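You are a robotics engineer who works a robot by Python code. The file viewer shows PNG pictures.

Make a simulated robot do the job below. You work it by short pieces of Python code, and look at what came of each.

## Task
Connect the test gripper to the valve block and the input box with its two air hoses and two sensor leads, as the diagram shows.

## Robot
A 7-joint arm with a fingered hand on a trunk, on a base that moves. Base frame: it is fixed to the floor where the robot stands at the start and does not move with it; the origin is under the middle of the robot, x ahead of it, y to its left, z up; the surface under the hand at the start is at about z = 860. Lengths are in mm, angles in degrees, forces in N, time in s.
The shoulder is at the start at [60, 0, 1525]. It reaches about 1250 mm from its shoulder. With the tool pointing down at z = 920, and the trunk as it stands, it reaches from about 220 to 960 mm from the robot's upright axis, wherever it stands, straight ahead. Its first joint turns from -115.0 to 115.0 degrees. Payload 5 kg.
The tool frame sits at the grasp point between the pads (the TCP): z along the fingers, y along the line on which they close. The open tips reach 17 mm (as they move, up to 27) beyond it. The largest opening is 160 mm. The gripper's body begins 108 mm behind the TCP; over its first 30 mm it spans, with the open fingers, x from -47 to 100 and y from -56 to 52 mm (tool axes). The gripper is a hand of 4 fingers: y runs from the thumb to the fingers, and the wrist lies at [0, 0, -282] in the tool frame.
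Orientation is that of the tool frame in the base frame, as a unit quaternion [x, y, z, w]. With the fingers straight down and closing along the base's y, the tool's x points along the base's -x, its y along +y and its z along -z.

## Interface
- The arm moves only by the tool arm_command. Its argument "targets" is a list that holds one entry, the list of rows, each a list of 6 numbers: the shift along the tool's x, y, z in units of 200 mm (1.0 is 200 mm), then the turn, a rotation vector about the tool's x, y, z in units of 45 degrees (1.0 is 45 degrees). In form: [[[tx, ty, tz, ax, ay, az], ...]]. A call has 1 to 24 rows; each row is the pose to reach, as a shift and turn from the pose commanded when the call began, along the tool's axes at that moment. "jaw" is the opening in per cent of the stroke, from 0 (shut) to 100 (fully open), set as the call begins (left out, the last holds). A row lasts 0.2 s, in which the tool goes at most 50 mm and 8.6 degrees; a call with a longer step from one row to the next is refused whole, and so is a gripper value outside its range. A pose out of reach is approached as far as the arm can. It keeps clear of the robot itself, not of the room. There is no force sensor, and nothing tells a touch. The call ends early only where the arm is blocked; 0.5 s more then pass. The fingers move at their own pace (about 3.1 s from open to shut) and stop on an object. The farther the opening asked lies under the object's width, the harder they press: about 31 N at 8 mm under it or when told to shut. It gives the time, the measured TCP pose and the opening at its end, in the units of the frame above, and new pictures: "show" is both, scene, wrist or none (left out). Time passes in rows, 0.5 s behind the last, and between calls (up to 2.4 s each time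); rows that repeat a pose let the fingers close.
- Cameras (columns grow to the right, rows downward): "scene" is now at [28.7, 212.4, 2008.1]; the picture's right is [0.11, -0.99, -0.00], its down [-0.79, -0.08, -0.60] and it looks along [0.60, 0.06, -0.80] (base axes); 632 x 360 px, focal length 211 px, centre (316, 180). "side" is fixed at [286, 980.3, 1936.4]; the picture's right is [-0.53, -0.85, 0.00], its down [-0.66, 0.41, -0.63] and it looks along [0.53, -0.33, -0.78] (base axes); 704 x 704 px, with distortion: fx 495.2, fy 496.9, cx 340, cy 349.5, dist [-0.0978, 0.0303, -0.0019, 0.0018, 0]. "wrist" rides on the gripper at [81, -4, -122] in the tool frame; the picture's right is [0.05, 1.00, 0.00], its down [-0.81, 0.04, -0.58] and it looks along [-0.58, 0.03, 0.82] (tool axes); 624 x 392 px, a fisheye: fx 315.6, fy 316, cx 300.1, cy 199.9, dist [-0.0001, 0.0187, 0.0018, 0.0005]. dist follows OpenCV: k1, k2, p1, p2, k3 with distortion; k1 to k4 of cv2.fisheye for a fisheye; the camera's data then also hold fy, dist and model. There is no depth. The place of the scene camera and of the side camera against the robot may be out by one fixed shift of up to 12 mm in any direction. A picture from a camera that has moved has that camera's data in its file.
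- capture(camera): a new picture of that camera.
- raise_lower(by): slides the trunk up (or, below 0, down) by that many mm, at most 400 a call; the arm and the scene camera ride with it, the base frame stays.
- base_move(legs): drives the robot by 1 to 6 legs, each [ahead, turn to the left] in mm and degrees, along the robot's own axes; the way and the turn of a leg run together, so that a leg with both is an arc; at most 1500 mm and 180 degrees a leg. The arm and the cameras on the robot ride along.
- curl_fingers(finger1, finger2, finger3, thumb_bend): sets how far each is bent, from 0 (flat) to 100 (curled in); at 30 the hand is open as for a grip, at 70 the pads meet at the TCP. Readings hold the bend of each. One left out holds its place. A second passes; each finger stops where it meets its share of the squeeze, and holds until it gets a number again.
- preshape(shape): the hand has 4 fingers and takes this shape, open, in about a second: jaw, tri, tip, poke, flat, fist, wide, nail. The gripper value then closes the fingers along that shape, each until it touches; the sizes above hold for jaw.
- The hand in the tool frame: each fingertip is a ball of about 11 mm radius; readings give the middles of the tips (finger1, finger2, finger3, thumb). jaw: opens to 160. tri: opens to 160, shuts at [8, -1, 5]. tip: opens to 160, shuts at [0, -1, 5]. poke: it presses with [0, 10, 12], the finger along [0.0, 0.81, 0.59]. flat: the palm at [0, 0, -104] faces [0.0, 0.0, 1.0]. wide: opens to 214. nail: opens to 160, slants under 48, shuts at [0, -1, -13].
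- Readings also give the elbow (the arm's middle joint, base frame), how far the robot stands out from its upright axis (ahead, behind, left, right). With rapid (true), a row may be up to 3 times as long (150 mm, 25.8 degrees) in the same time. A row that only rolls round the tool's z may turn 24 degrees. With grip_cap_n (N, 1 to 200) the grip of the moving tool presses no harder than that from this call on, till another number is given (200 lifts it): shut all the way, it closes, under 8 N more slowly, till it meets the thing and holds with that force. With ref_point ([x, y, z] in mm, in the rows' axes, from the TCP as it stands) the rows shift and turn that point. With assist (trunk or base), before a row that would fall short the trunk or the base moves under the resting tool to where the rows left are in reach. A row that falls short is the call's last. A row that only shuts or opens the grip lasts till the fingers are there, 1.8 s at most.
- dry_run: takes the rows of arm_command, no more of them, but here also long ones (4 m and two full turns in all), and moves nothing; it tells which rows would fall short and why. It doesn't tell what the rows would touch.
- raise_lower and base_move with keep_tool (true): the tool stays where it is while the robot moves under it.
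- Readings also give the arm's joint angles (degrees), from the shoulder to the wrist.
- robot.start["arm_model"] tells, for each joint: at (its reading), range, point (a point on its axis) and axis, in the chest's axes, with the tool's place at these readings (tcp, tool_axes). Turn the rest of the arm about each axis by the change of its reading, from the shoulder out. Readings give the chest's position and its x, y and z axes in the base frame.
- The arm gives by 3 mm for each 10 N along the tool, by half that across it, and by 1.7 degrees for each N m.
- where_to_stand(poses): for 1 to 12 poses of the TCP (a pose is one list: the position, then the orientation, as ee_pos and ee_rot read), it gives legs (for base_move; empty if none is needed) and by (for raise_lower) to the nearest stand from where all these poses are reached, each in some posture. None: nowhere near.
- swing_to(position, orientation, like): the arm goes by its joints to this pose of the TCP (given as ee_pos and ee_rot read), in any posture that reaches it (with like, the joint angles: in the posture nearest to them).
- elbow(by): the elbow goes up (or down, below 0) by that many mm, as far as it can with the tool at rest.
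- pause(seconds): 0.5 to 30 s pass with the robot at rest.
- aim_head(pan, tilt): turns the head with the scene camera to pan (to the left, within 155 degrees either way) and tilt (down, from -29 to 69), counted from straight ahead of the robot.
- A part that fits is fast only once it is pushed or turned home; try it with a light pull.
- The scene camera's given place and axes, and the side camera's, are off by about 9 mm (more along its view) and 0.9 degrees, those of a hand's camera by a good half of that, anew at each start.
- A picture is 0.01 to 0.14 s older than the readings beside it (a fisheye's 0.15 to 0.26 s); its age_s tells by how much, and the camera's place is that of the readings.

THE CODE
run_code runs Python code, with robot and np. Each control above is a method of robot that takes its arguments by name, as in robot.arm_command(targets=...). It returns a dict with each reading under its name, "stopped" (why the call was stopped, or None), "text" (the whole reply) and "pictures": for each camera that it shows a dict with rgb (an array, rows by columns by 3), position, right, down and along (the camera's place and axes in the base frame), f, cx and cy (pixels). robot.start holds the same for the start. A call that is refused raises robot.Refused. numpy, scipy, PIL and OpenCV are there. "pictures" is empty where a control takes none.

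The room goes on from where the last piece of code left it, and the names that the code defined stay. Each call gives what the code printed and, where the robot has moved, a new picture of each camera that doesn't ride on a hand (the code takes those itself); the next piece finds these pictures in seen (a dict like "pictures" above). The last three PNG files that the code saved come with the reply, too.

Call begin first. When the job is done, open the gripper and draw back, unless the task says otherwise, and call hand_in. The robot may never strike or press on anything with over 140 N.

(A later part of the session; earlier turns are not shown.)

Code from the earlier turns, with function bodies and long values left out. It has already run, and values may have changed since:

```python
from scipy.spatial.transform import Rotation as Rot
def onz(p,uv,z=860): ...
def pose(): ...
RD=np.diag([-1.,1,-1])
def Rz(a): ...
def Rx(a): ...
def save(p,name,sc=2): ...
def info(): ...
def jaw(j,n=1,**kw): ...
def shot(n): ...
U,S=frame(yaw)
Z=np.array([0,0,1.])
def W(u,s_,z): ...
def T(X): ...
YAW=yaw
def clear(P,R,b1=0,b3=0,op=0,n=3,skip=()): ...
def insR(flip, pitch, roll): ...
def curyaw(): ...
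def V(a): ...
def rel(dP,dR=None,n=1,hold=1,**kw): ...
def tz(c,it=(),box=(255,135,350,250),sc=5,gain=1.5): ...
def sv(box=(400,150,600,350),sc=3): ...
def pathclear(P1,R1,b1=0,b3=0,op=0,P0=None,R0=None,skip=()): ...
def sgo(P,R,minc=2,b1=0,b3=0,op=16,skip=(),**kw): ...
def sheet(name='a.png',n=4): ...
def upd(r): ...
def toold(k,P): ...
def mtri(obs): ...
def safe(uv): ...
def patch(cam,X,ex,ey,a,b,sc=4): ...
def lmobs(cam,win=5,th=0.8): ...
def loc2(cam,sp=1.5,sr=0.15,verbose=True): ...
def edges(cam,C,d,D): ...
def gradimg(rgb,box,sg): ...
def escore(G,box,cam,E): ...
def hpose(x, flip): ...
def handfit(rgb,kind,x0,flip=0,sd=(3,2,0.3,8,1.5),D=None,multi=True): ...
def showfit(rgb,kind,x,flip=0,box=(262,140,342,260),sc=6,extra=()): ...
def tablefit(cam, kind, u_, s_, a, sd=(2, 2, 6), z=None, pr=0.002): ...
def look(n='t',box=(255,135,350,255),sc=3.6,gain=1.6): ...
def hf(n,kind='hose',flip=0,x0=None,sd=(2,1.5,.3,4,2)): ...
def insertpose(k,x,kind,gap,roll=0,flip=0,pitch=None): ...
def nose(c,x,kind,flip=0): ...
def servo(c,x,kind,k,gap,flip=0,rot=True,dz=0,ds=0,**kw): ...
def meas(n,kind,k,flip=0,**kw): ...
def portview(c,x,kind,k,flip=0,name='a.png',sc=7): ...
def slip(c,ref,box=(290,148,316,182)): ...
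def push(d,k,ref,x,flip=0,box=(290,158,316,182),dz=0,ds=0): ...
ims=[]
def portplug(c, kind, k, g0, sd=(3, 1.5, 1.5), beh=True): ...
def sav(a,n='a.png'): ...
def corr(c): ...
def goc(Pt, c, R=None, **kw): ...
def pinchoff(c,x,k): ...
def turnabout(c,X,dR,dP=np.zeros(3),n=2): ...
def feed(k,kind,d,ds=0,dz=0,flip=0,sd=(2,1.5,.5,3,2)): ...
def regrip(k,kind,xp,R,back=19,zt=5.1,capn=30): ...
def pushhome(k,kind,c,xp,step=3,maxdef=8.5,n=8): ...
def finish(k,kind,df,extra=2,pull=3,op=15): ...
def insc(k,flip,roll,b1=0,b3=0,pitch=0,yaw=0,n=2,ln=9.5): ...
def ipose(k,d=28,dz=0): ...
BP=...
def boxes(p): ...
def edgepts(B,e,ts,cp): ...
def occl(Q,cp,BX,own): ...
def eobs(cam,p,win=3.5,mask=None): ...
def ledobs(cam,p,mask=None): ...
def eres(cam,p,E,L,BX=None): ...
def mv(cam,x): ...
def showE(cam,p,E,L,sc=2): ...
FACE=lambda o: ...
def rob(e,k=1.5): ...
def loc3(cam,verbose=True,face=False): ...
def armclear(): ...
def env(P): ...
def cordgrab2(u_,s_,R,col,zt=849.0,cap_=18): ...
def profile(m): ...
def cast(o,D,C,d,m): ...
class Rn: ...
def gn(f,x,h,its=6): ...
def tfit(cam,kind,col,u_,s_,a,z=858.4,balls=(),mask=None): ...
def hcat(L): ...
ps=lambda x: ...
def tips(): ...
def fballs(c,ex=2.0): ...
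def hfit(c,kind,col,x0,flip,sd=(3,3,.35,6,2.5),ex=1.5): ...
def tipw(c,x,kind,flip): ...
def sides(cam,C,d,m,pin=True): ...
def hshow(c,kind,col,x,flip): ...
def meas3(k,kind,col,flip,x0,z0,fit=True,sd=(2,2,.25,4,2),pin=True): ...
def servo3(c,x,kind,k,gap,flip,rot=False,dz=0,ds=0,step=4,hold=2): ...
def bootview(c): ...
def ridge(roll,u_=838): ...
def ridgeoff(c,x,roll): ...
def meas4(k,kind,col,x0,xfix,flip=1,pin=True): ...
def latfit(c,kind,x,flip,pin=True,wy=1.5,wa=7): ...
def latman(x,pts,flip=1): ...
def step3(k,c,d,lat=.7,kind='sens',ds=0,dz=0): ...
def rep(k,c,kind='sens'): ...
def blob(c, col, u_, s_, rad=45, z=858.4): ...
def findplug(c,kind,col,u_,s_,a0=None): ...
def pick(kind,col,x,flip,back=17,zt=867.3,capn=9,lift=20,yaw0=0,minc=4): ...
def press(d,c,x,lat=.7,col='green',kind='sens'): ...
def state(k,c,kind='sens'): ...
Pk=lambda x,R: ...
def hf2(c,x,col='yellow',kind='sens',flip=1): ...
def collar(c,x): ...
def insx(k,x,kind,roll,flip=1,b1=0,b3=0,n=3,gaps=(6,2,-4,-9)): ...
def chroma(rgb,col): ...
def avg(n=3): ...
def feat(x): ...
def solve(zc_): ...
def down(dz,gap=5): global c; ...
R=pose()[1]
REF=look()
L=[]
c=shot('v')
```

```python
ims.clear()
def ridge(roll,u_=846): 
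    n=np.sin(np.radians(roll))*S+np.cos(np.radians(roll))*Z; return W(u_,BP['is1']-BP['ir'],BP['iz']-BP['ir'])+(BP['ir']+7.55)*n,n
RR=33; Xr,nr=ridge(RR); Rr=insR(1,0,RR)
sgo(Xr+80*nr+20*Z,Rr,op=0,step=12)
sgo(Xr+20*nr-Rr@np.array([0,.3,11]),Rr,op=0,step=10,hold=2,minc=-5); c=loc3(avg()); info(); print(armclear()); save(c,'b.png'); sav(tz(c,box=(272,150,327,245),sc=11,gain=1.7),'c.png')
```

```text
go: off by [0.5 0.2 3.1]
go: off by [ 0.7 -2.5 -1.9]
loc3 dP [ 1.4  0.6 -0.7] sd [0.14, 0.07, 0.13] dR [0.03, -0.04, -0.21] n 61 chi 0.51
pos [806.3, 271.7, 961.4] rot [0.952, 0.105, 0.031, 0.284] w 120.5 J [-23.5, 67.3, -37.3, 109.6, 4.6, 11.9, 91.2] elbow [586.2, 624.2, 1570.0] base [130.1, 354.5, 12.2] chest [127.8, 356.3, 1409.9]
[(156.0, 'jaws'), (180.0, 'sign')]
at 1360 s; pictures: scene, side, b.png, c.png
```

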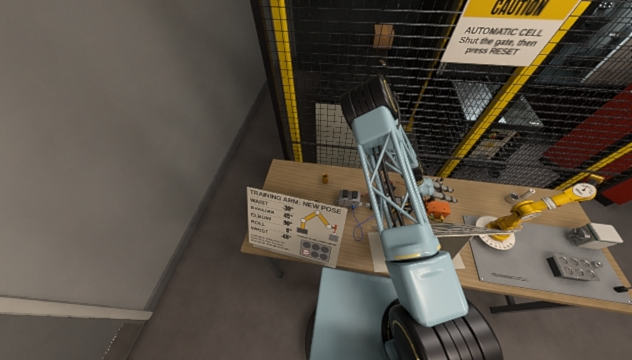

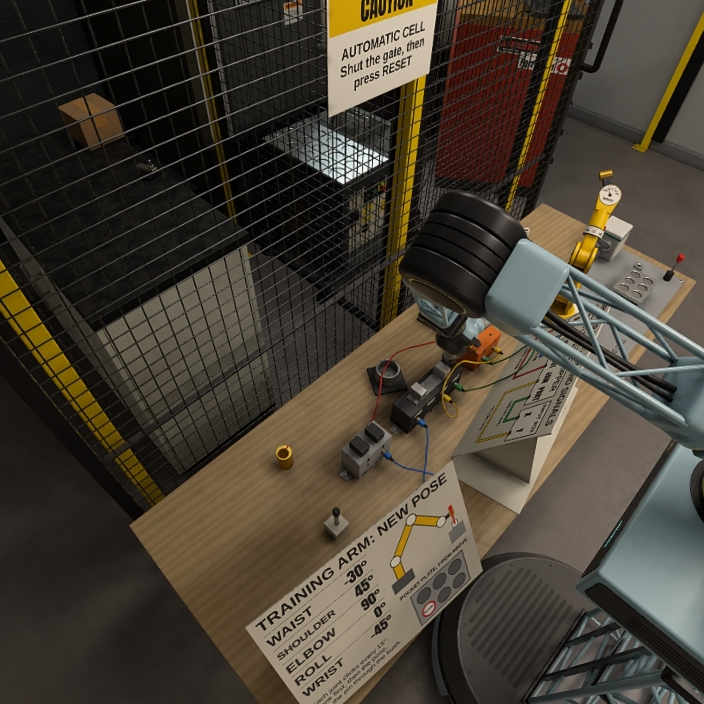

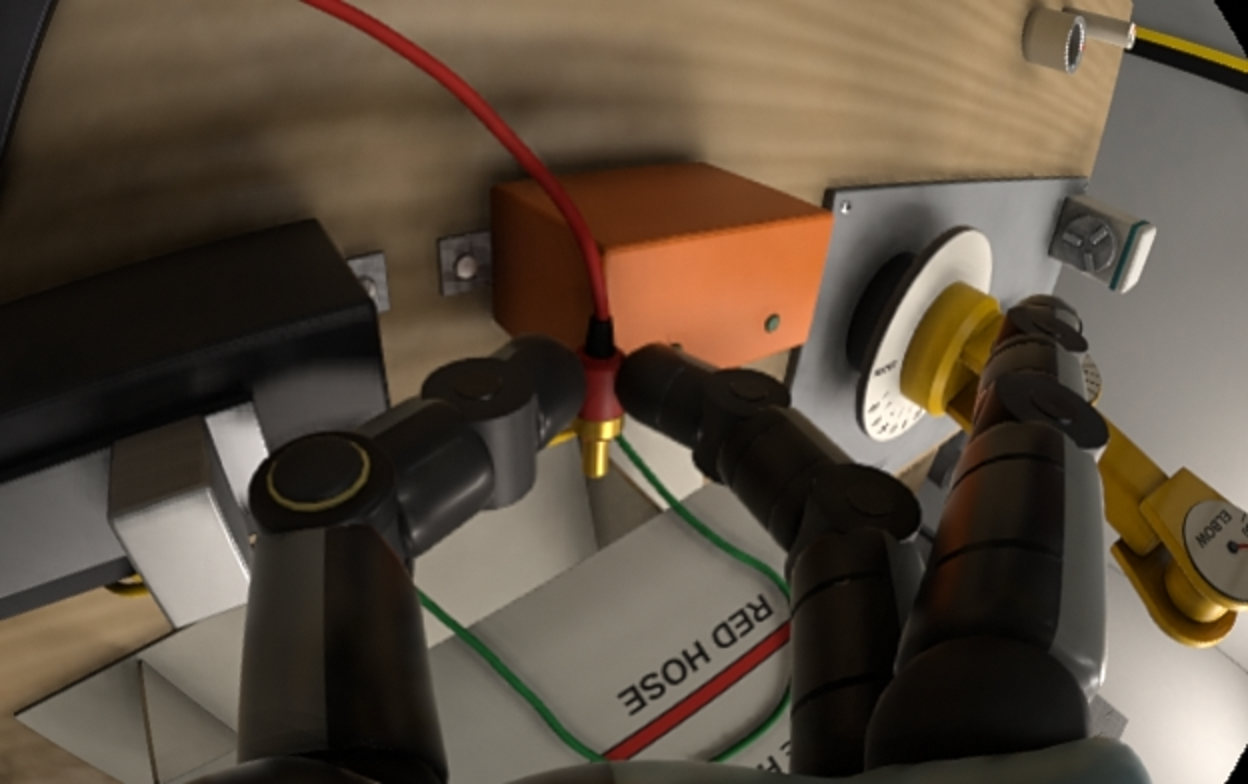

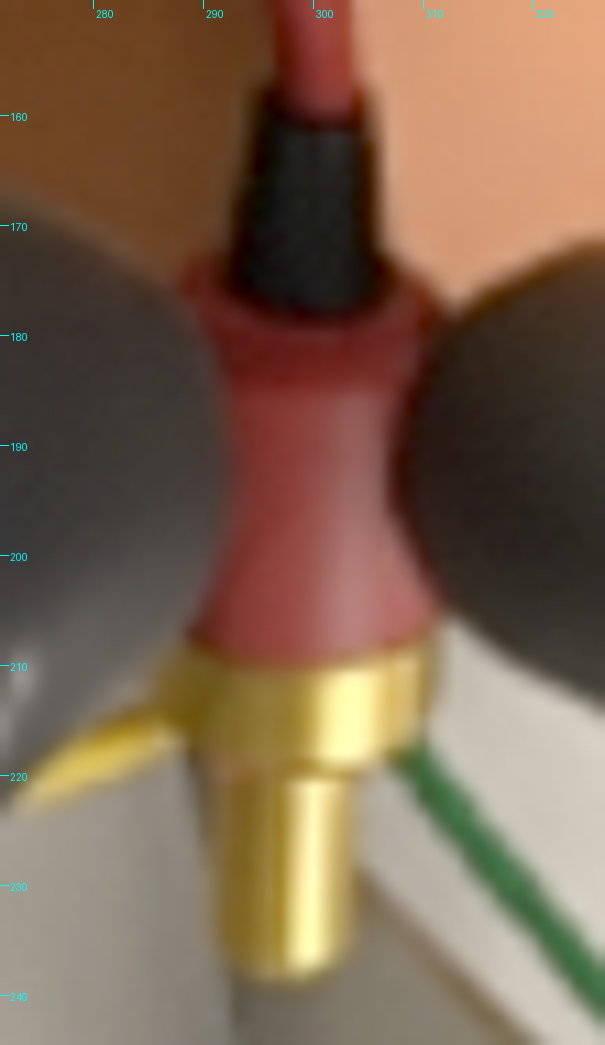

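```python
ims.clear()
xh,s_=handfit(c['rgb'],'hose',[18.5,-.5,11.5,0,0],0,sd=(2,1.5,.3,4,2)); print(xh,s_); xh0=np.array(xh); print(ridgeoff(c,xh,RR)[0])
def press0(d,c,x,lat=.7):
    o,lt=ridgeoff(c,x,RR); rel(-d*nr-lat*o[1]*lt,n=max(2,int(d/8)),hold=1); c=loc3(look('m'),verbose=False)
    o,lt=ridgeoff(c,x,RR); zc=x[2]+o[2]
    x1,s_=handfit(c['rgb'],'hose',[xh0[0],x[1],min(x[2],zc),x[3],x[4]],0,sd=(.15,1.5,2,3,2)); print('   fit',x1.round(2).tolist(),round(s_,2),'lateral',o[1].round(2),'z_tool if touching',zc.round(2)); return c,x1,zc
o=ridgeoff(c,xh,RR)[0][2]
c,xh,zc=press0(o-7,c,xh,1); c,xh,zc=press0(4,c,xh,.8); c,xh,zc=press0(zc-xh0[2]-0.3,c,xh); sheet(n=3)
```

```text
[19.  -0.9 11.4  0.8  2.7] 0.6081514384779229
[ 0.1  1.9 17.1]
m 1361.4 [845.7  84.7 953. ] 120.5 [0.0, 11.7, 5.6] [-0.5, -18.1, 3.6] [9.0, 69.0, 7.0, 67.0]
   fit [19.03, -0.86, 11.45, 1.12, 2.98] 0.6 lateral 0.16 z_tool if touching 18.02
m 1362.3 [845.8  81.9 950.8] 120.4 [0.0, 11.7, 5.6] [-0.5, -18.1, 3.6] [9.0, 69.0, 7.0, 67.0]
   fit [19.03, -0.81, 11.42, 1.2, 2.84] 0.61 lateral 0.81 z_tool if touching 14.79
m 1363.2 [845.5  79.3 948.1] 120.4 [0.0, 11.7, 5.6] [-0.1, -17.3, 4.0] [9.0, 69.0, 7.0, 67.0]
   fit [19.02, -0.85, 11.28, 1.1, 3.07] 0.58 lateral -0.93 z_tool if touching 11.75
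at 1363 s; pictures: scene, side, a.png
```

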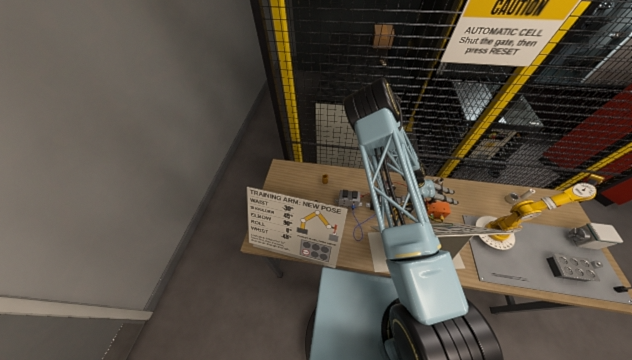

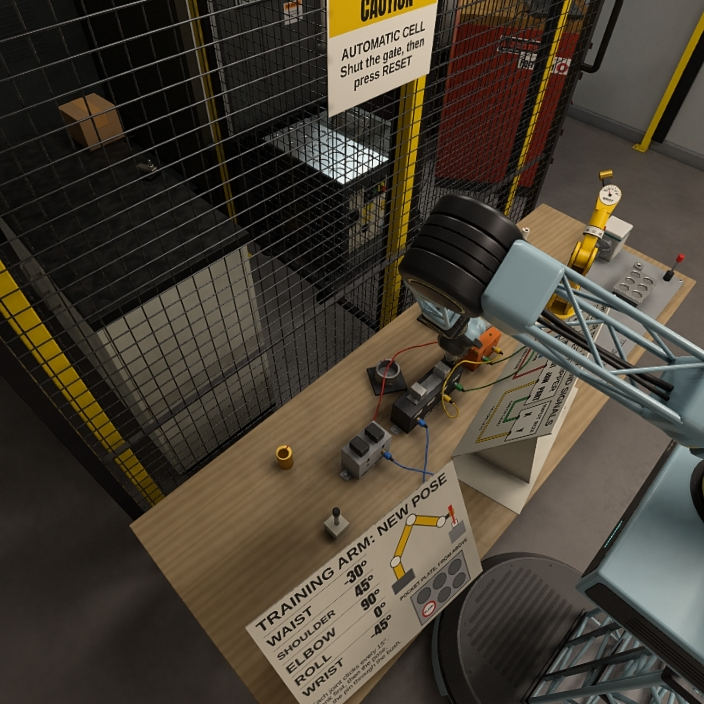

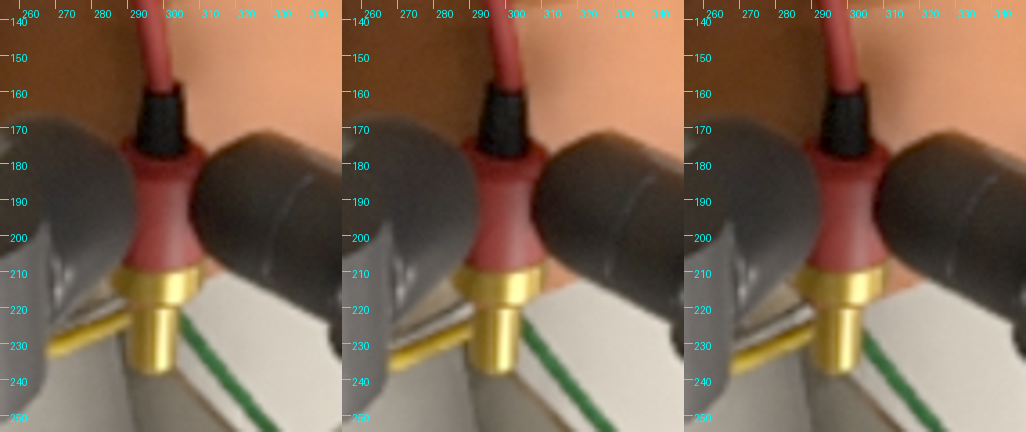

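```python
ims.clear(); z0=zc; cum=0
c,xh,zc=press0(2.2,c,xh); cum+=2.2
upd(robot.arm_command(targets=[[[0,0,0,0,0,0]]],grip_cap_n=5))
for i in range(5):
    c,xh,zc=press0(1.7,c,xh,.5); cum+=1.7; print('     lag',round(cum-(z0-zc),1))
    if zc<7.6: break
sheet(n=3)
```

```text
m 1363.8 [846.   80.1 947.9] 120.1 [0.0, 11.7, 5.6] [-0.1, -17.3, 4.0] [9.0, 69.0, 7.0, 67.0]
   fit [19.05, -0.62, 11.07, 0.84, 1.67] 0.56 lateral 0.01 z_tool if touching 11.11
m 1365.1 [846.1  80.2 946.6] 122.4 [0.1, 12.8, 5.4] [-0.1, -17.3, 4.0] [9.0, 69.0, 4.0, 67.0]
   fit [19.03, -0.29, 10.94, 1.17, 0.62] 0.57 lateral 0.01 z_tool if touching 11.02
     lag 3.2
m 1365.8 [846.   80.8 946.3] 122.4 [-0.6, 13.8, 5.9] [-0.1, -17.3, 4.0] [9.0, 69.0, 4.0, 67.0]
   fit [19.04, -0.05, 10.58, 1.25, 0.34] 0.56 lateral -0.14 z_tool if touching 10.43
     lag 4.3
m 1366.5 [846.   80.7 945.9] 122.3 [-0.6, 13.8, 5.9] [-0.1, -17.3, 4.0] [9.0, 69.0, 4.0, 67.0]
   fit [19.01, 0.2, 9.92, 1.03, 0.73] 0.55 lateral -0.05 z_tool if touching 10.01
     lag 5.6
m 1367.2 [844.9  79.7 945.7] 122.9 [-0.6, 13.8, 5.9] [-0.5, -16.7, 3.8] [8.0, 68.0, 4.0, 67.0]
   fit [19.04, 0.59, 9.33, 1.26, 0.16] 0.55 lateral -0.19 z_tool if touching 9.44
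     lag 6.7
m 1368.3 [845.6  75.5 939.3] 122.8 [0.3, 19.1, 7.5] [0.1, -16.4, 4.1] [7.0, 66.0, 6.0, 68.0]
   fit [19.03, -0.25, 2.54, 2.52, 1.07] 0.44 lateral -1.52 z_tool if touching 2.16
     lag 1.1
at 1369 s; pictures: scene, side, a.png
```

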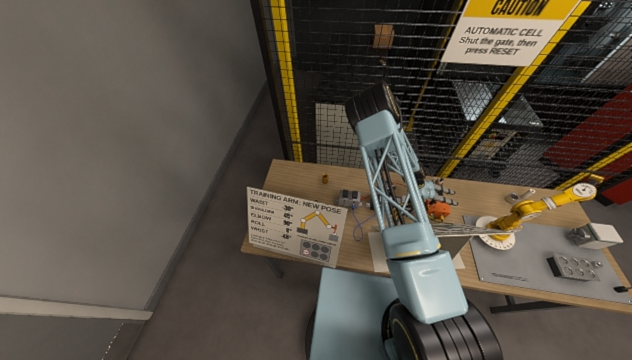

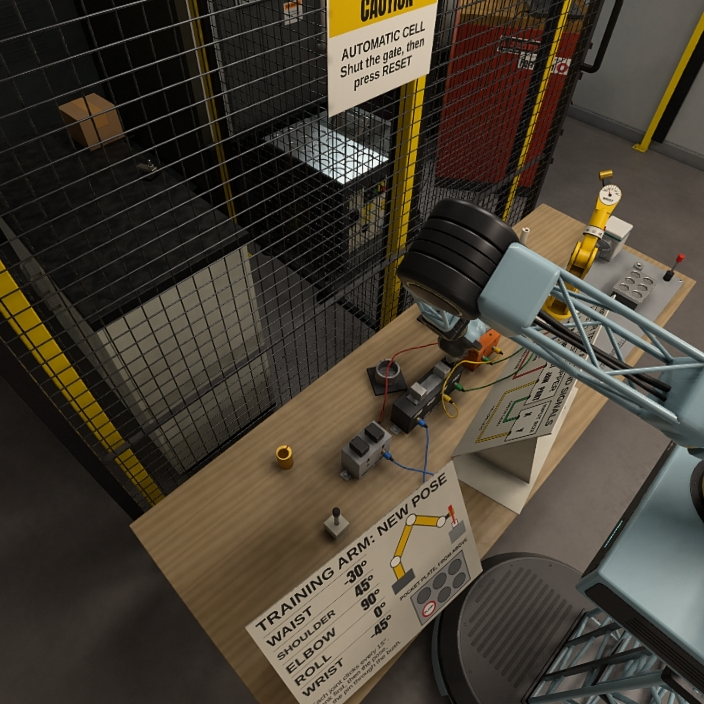

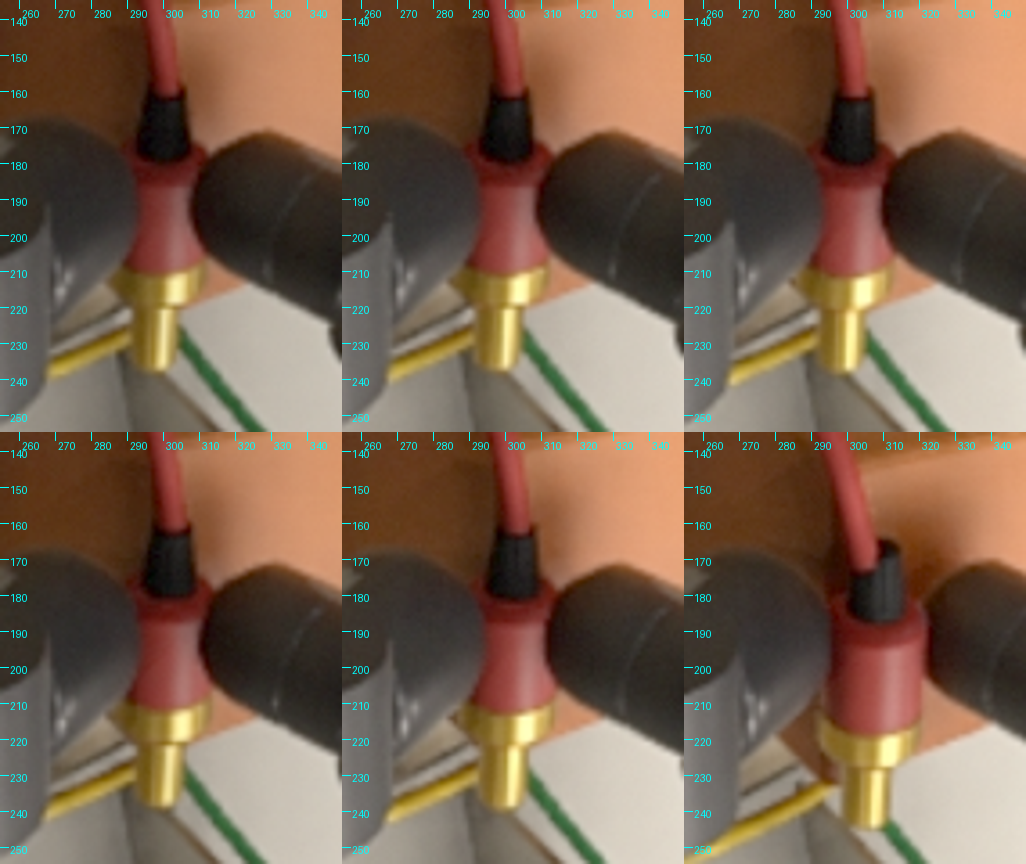

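```python
ims.clear()
c=loc3(look('m'),verbose=False); x1,s_=handfit(c['rgb'],'hose',[19.03,3.3,2.5,1,1],0,sd=(.15,1.5,2,3,2)); print(x1,s_,ridgeoff(c,x1,RR)[0])
sav(tz(c,box=(255,150,355,255),sc=9,gain=2),'b.png')
```

```text
m 1368.3 [845.6  75.6 939.4] 122.8 [0.3, 19.1, 7.5] [0.1, -16.4, 4.1] [7.0, 66.0, 6.0, 68.0]
[19.1  3.3  1.8  2.9 -1. ] 0.5162770810662648 [ 0.3 -2.2 -0.4]
at 1369 s; pictures: b.png
```

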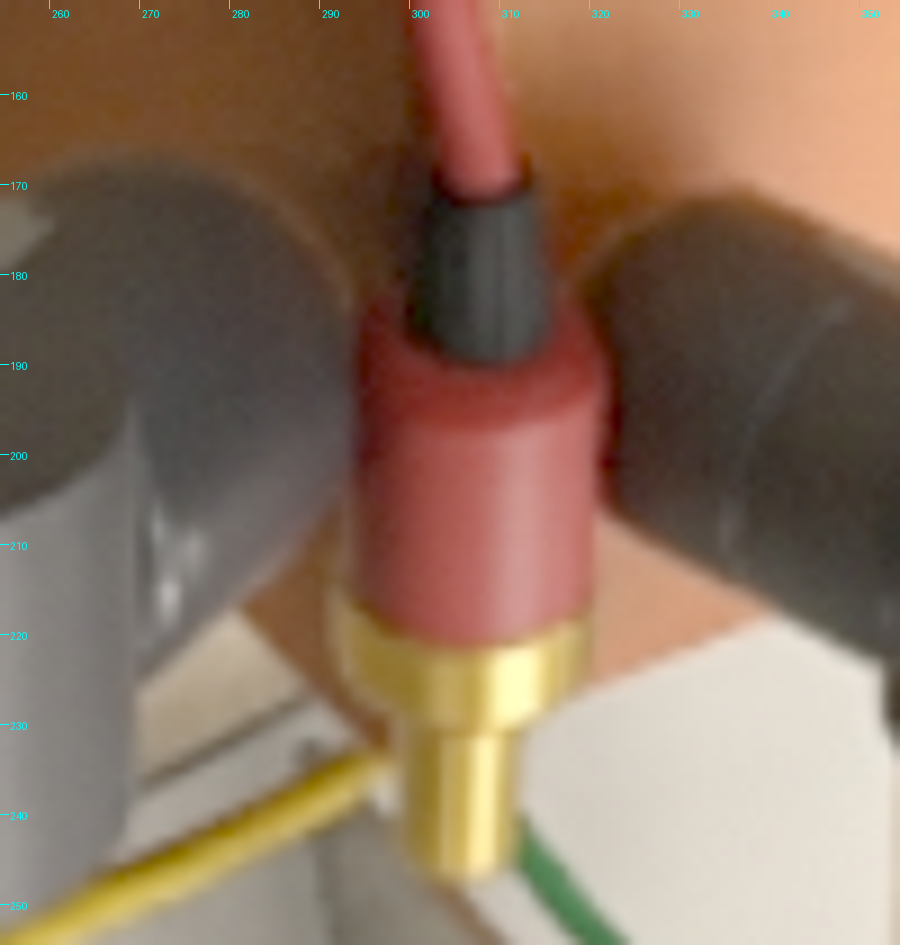

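```python
for z in (1.5,5.5):
  for r in (-3,0,3,6):
    P,R=insertpose('SHUT',[19,3,z,0,0],'hose',-16.4,r,0); print(z,r,[q for q in clear(P+R@np.array([0,2.5,0]),R,op=3,n=5)][:4])
P,R=insertpose('SHUT',[19,3,1.5,0,0],'hose',4,2,0); print(clear(P,R))
```

```text
1.5 -3 [(-3.4, 'plugOPEN', 'f2'), (3.1, 'plugJAW', 'th'), (5.8, 'grip', 'th'), (8.9, 'valve', 'f3')]
1.5 0 [(-1.4, 'plugOPEN', 'f2'), (1.8, 'plugJAW', 'th'), (5.7, 'grip', 'th'), (9.6, 'valve', 'f3')]
1.5 3 [(0.6, 'plugJAW', 'th'), (0.6, 'plugOPEN', 'f2'), (5.4, 'grip', 'th'), (10.7, 'valve', 'f3')]
1.5 6 [(-0.9, 'plugJAW', 'th'), (2.3, 'plugOPEN', 'f2'), (5.4, 'grip', 'th'), (12.1, 'valve', 'f3')]
5.5 -3 [(-0.3, 'plugOPEN', 'f2'), (4.9, 'plugJAW', 'th'), (6.0, 'grip', 'th'), (8.6, 'valve', 'f3')]
5.5 0 [(1.6, 'plugOPEN', 'f2'), (3.8, 'plugJAW', 'th'), (5.8, 'grip', 'th'), (9.6, 'valve', 'f3')]
5.5 3 [(2.4, 'plugJAW', 'th'), (3.5, 'plugOPEN', 'f2'), (5.8, 'grip', 'th'), (10.9, 'valve', 'f3')]
5.5 6 [(1.0, 'plugJAW', 'th'), (5.4, 'plugOPEN', 'f2'), (5.5, 'grip', 'th'), (12.5, 'valve', 'f3')]
[(6.3, 'plugJAW', 'th'), (9.2, 'plugOPEN', 'f2'), (11.1, 'sign', 'cam')]
at 1369 s; pictures: none, as the robot has not moved
```

```python
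ims.clear(); R=pose()[1]
rel(2.5*R[:,1],n=2,hold=3,jaw=11); c=loc3(look('m'),verbose=False); x1,s_=handfit(c['rgb'],'hose',[19.03,0,2,1,0],0,sd=(1,2,2,3,2)); print(x1,s_,ridgeoff(c,x1,RR)[0])
sheet(n=3)
```

```text
m 1370.2 [845.   73.7 939.2] 16.6 [-0.8, 20.1, 7.4] [-0.1, -21.2, 4.3] [3.0, 65.0, 3.0, 66.0]
[19.4 -1.   1.   3.1 -0.4] 0.4072886896685497 [ 0.1 -1.1 -0.1]
at 1370 s; pictures: scene, side, a.png
```

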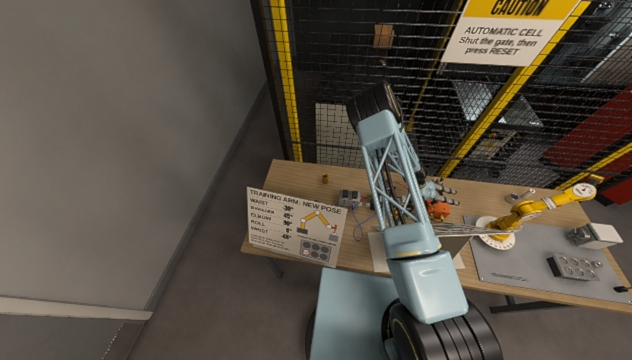

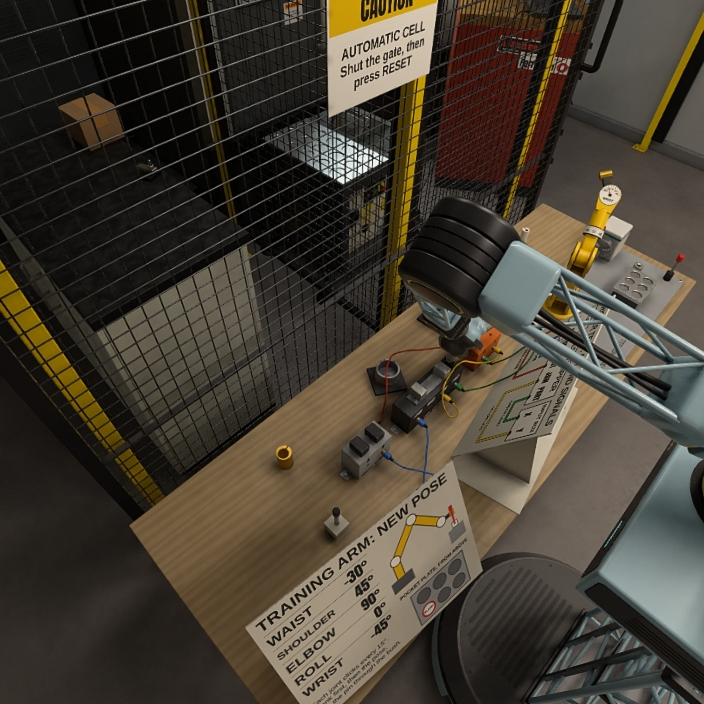

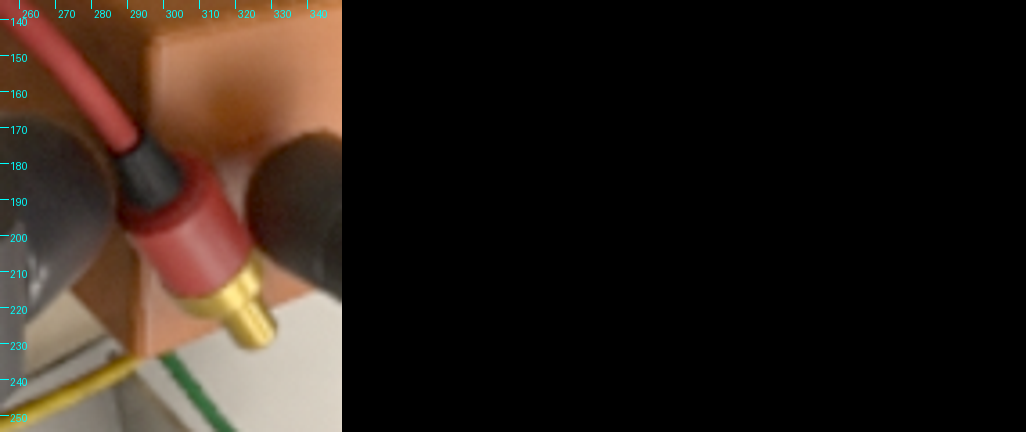

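```python
c=loc3(avg()); save(c,'b.png'); sav(tz(c,box=(255,150,355,255),sc=9,gain=2),'a.png')
zt=BP['iz']+7.6
for nm,uv in (('tip',(325.5,226)),('boot',(290,175))): print(nm,T(onz(c,np.array(uv,float),zt)))
print(T(c['P']),[T(c['P']+c['R']@t) for t in tips()])
```

```text
loc3 dP [1.1 0.  0.1] sd [0.12, 0.06, 0.09] dR [0.07, -0.02, -0.18] n 54 chi 0.49
tip [817.9  54.5 939.2]
boot [859.6  80.7 939.2]
[846.1  73.7 939.3] [array([845.2,  52.9, 944.1]), array([846.1,  89.2, 924.1])]
at 1370 s; pictures: b.png, a.png
```

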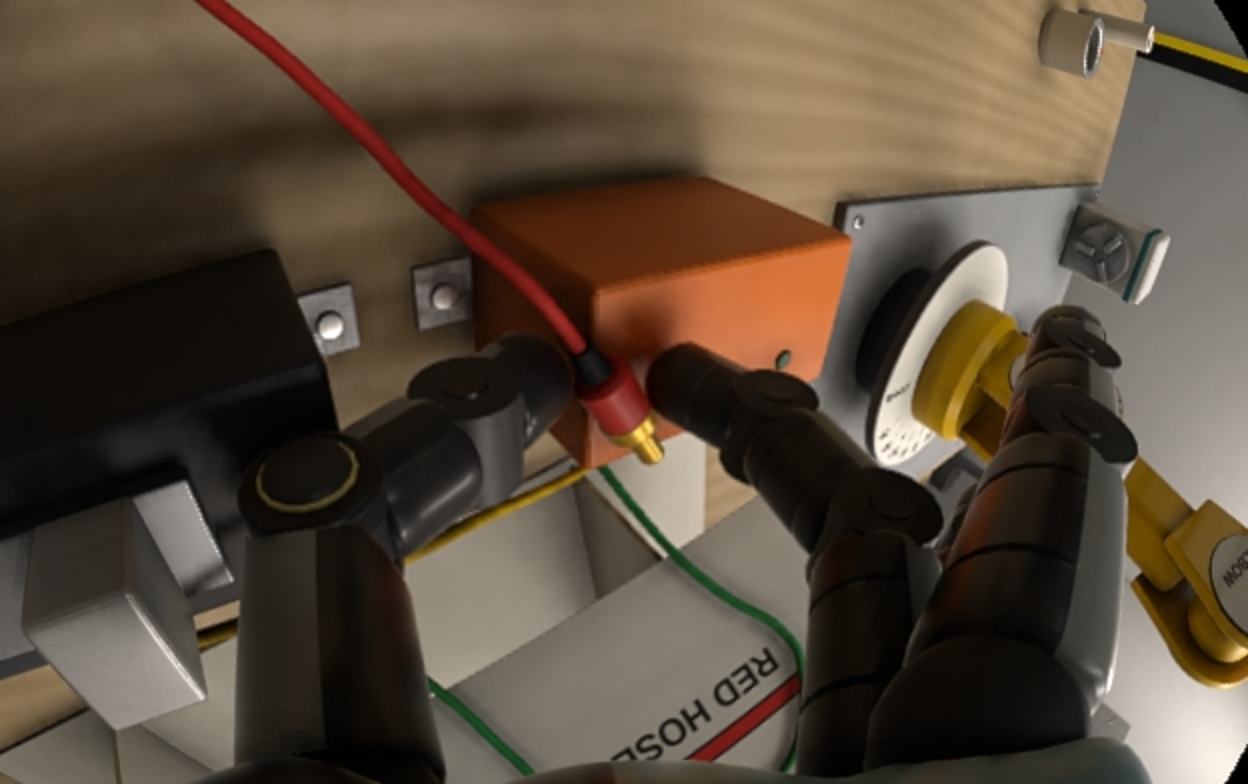

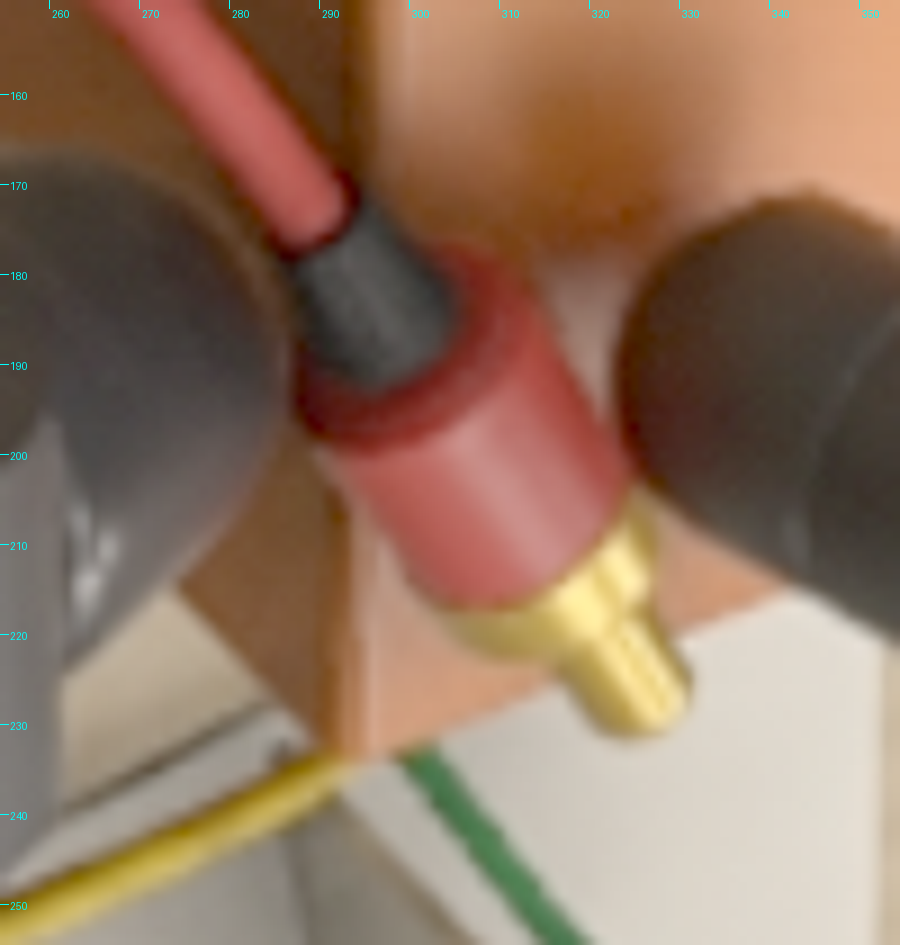

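```python
ims.clear()
def plugtop(c,tip,boot,z=None):
    z=z or BP['iz']+7.6; a=onz(c,np.array(tip,float),z); b=onz(c,np.array(boot,float),z); d=(a-b)/np.linalg.norm(a-b); hd=np.degrees(np.arctan2(T(d)[1],T(d)[0]))
    print('len',np.linalg.norm(a-b).round(1),'heading',hd.round(1)); return (a+b)/2+d*(32-24.5),d,hd
Cf,d,hd=plugtop(c,(325.5,226),(290,175)); print(T(Cf))
R1=Rz(YAW+hd)@Rx(31)@RD; P1=Cf-17.8*d-R1@np.array([0,-1,5.5]); print(T(P1),clear(P1,R1,op=3,n=4),pathclear(P1,R1,op=3,P0=c['P'],R0=c['R']))
dR=Rot.from_matrix(R1@c['R'].T).as_rotvec(degrees=True); rel(P1-c['P'],dR,n=8,hold=2); c=loc3(look('m')); print(T(c['P'])); save(c,'b.png'); sav(tz(c,box=(255,150,355,255),sc=9,gain=2),'a.png'); info()
```

```text
len 49.3 heading -147.9
[832.4  63.6 939.2]
[846.4  74.7 944.4] [(6.2, 'inbox', 'th'), (12.9, 'grip', 'th'), (29.5, 'rail', 'th'), (34.5, 'jaws', 'th')] (3.1, 'grip', 'th', np.float64(0.0))
m 1372.5 [845.8  75.1 944.2] 17.1 [0.0, 19.8, 6.7] [-0.1, -21.2, 4.3] [3.0, 65.0, 2.0, 66.0]
loc3 dP [0.5 0.5 0.5] sd [0.09, 0.07, 0.16] dR [0.15, 0.07, -0.08] n 60 chi 0.64
[846.3  75.6 944.8]
pos [809.5, 256.9, 944.3] rot [0.891, 0.368, 0.1, 0.246] w 17.1 J [-17.3, 65.6, -34.5, 118.5, -15.1, -15.5, 78.2] elbow [606.9, 577.0, 1580.1] base [130.1, 354.5, 12.2] chest [129.1, 356.2, 1407.1]
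at 1373 s; pictures: scene, side, b.png, a.png
```

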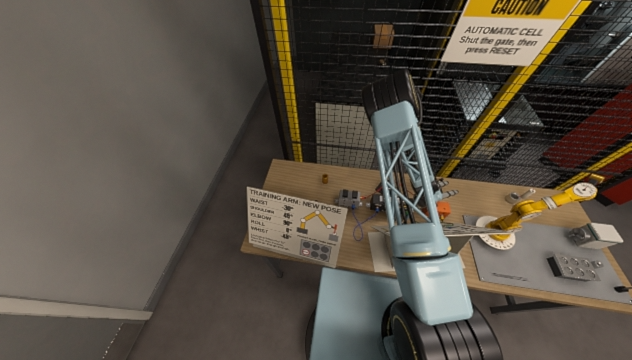

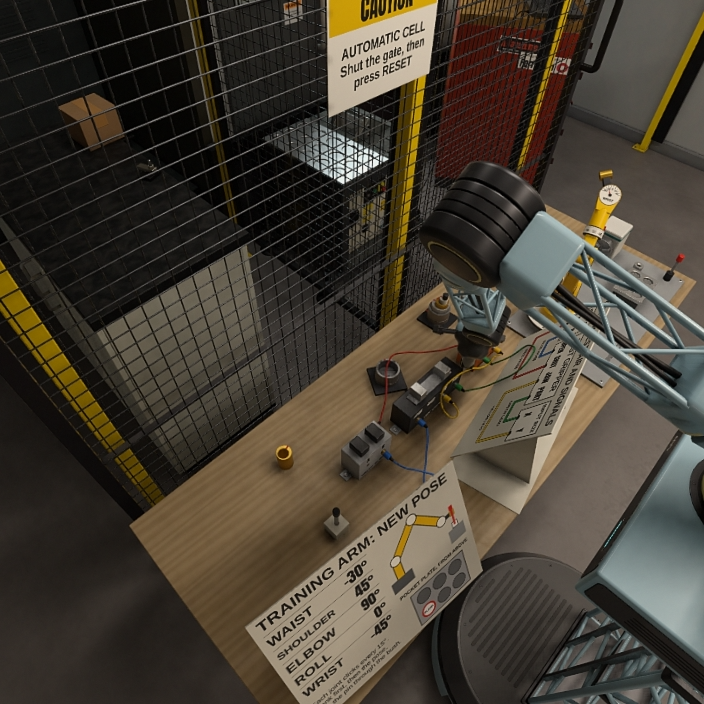

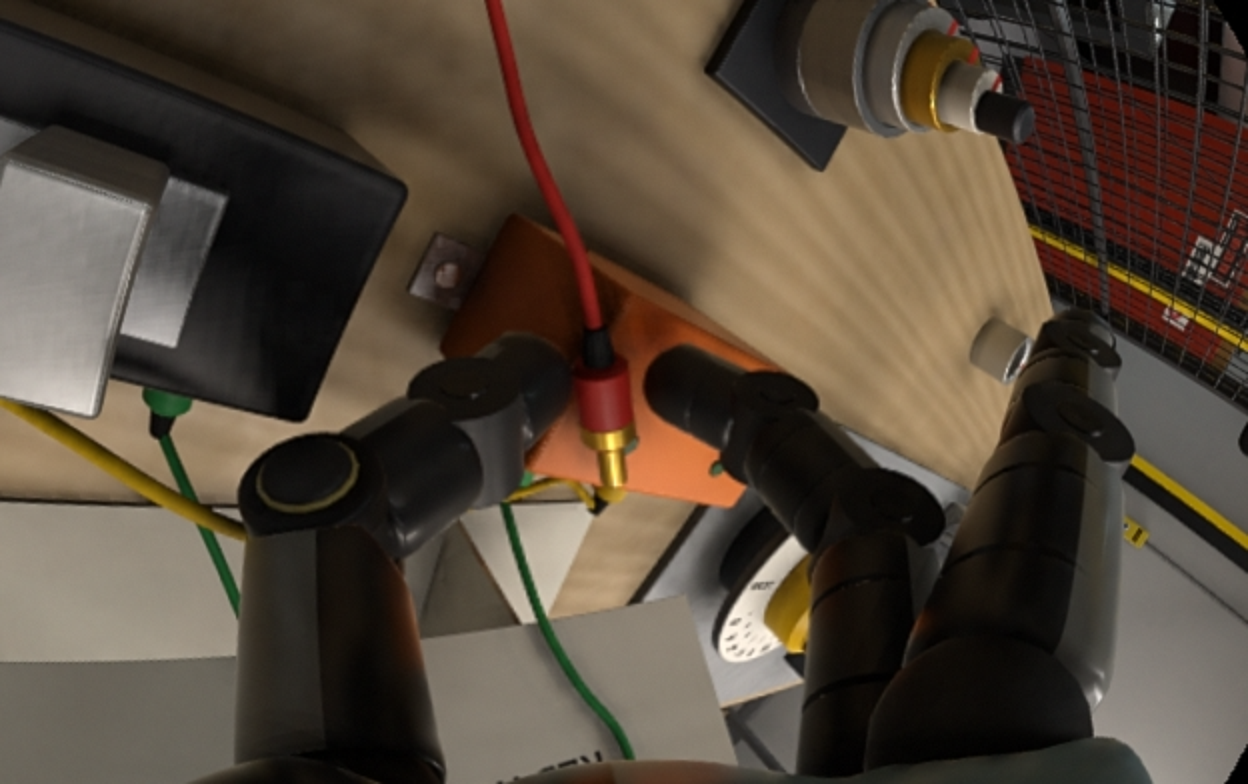

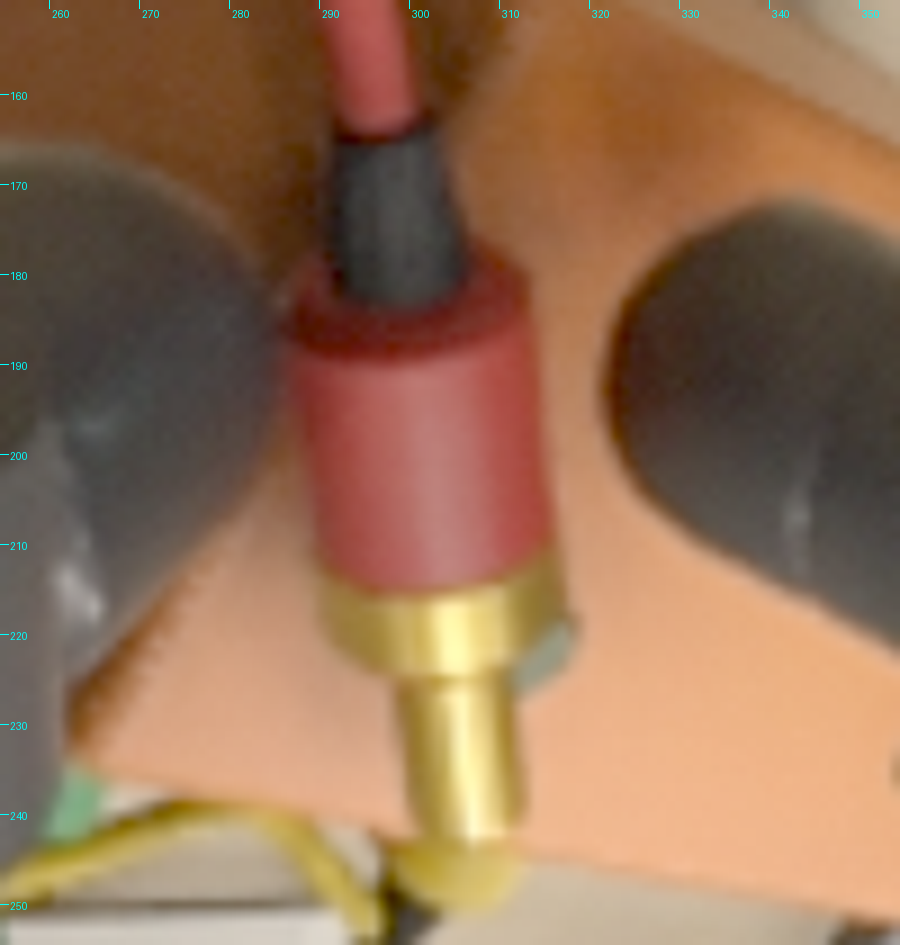

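```python
ims.clear()
Cf,d,hd=plugtop(c,(306.8,238.3),(297.2,163.8)); print(T(Cf))
R1=Rz(YAW+hd)@Rx(31)@RD; P1=Cf-18.3*d-R1@np.array([0,-.3,5.7]); print(T(P1),clear(P1,R1,op=3,n=4))
dR=Rot.from_matrix(R1@c['R'].T).as_rotvec(degrees=True); rel(P1-c['P'],dR,n=5,hold=2); c=loc3(look('m')); print(T(c['P']))
x1,s_=handfit(c['rgb'],'hose',[18.3,-.3,5.7,0,0],0,sd=(2,2,.3,4,3)); C,dd=hpose(x1,0); print(x1,s_,'axis z',T(c['P']+c['R']@C)[2])
sav(tz(c,box=(255,150,355,255),sc=9,gain=2),'a.png')
```

```text
len 53.6 heading -137.3
[833.9  60.1 939.2]
[845.6  74.5 944.2] [(4.0, 'inbox', 'th'), (17.1, 'grip', 'th'), (41.5, 'rail', 'th'), (44.7, 'plugX', 'th')]
m 1374.3 [845.2  73.5 944. ] 17.1 [0.0, 19.8, 6.7] [-0.1, -21.2, 4.3] [3.0, 65.0, 1.0, 66.0]
loc3 dP [ 0.9  0.5 -1. ] sd [0.06, 0.04, 0.09] dR [-0.01, -0.05, -0.08] n 69 chi 0.74
[846.1  74.  943. ]
[19.1 -0.2  5.4  0.8  2.9] 0.5387354534547256 axis z 939.2176577587106
at 1374 s; pictures: scene, side, a.png
```

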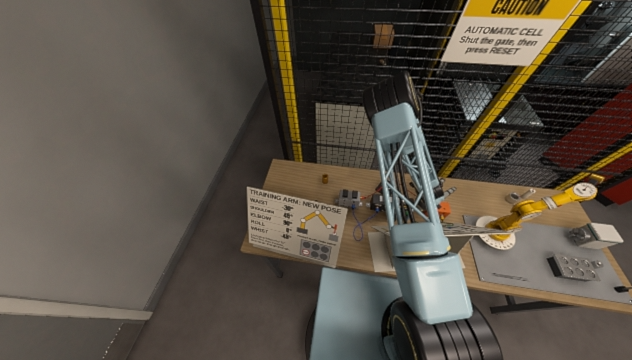

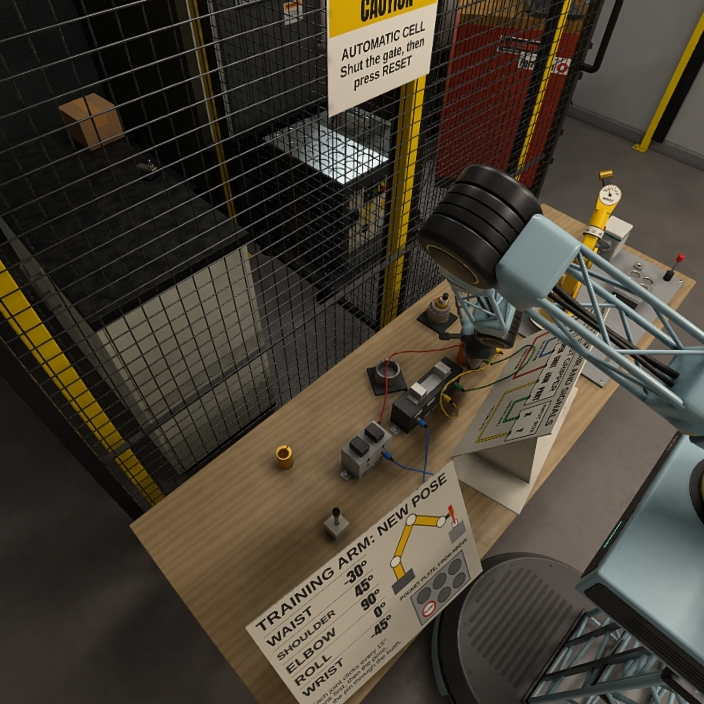

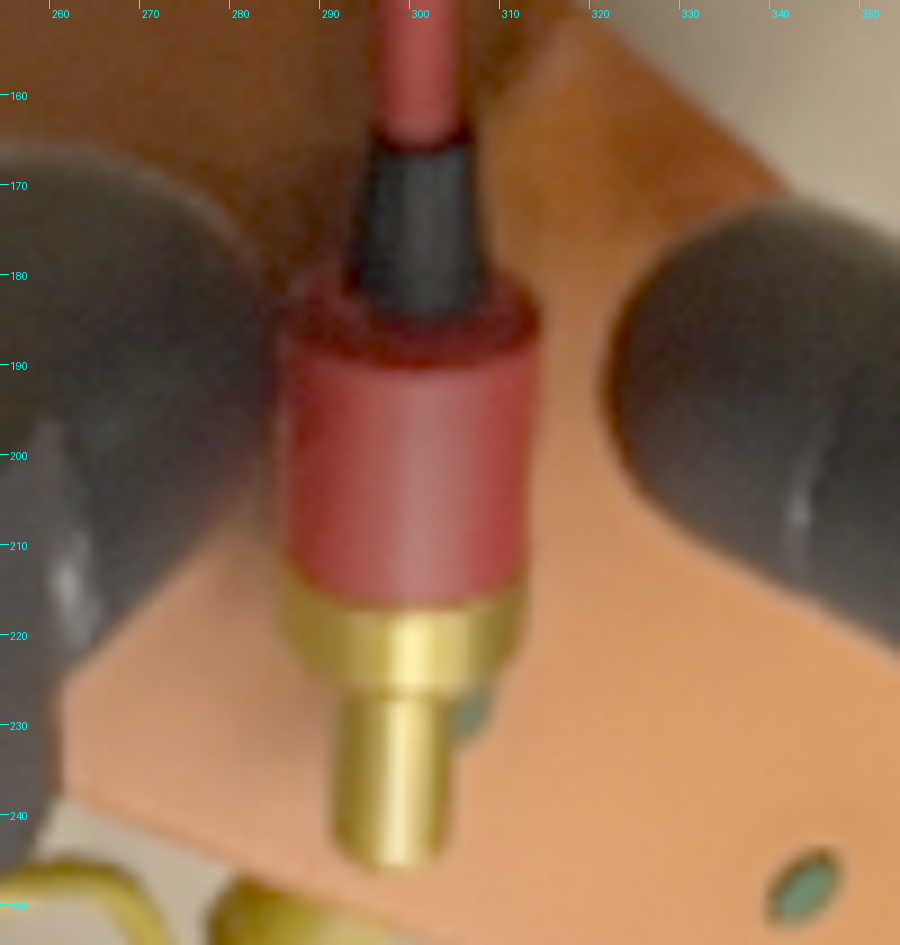

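```python
ims.clear(); R=pose()[1]
rel(-1.0*R[:,1]-0.5*R[:,0],n=1,hold=1)
jaw(0,2,grip_cap_n=10); c=look('m'); x1,s_=handfit(c['rgb'],'hose',[18.7,1,5.7,0,2],0,sd=(.5,2,2,4,3)); print(x1,s_)
jaw(0,1,grip_cap_n=30); upd(robot.curl_fingers(finger1=0,finger3=0)); c=look('m'); x1,s_=handfit(c['rgb'],'hose',x1,0,sd=(.3,2,2,4,3)); print(x1,s_)
rel(-20*R[:,2],n=3,hold=1); c=look('m'); xh,s_=handfit(c['rgb'],'hose',x1,0,sd=(.3,2,2,4,3)); print(xh,s_); sheet(n=3)
```

```text
m 1376.3 [844.4  73.1 942.3] 10.1 [-0.2, 15.9, 6.1] [0.0, -17.1, 3.7] [16.0, 67.0, 17.0, 68.0]
[18.6  1.2  7.2 -0.7  3.9] 0.49579208345019876
m 1378.0 [844.4  73.2 942.3] 130.9 [-0.2, 15.9, 6.1] [0.0, -17.1, 3.7] [1.0, 68.0, 0.0, 68.0]
[18.5  1.2  7.2 -0.7  4.5] 0.5024796089500932
m 1379.0 [837.2  81.2 960.4] 131.9 [-0.2, 15.9, 6.1] [-0.5, -15.4, 3.6] [0.0, 68.0, 1.0, 68.0]
[18.5  1.3  7.2 -1.   4.6] 0.5953860740686456
at 1379 s; pictures: scene, side, a.png
```

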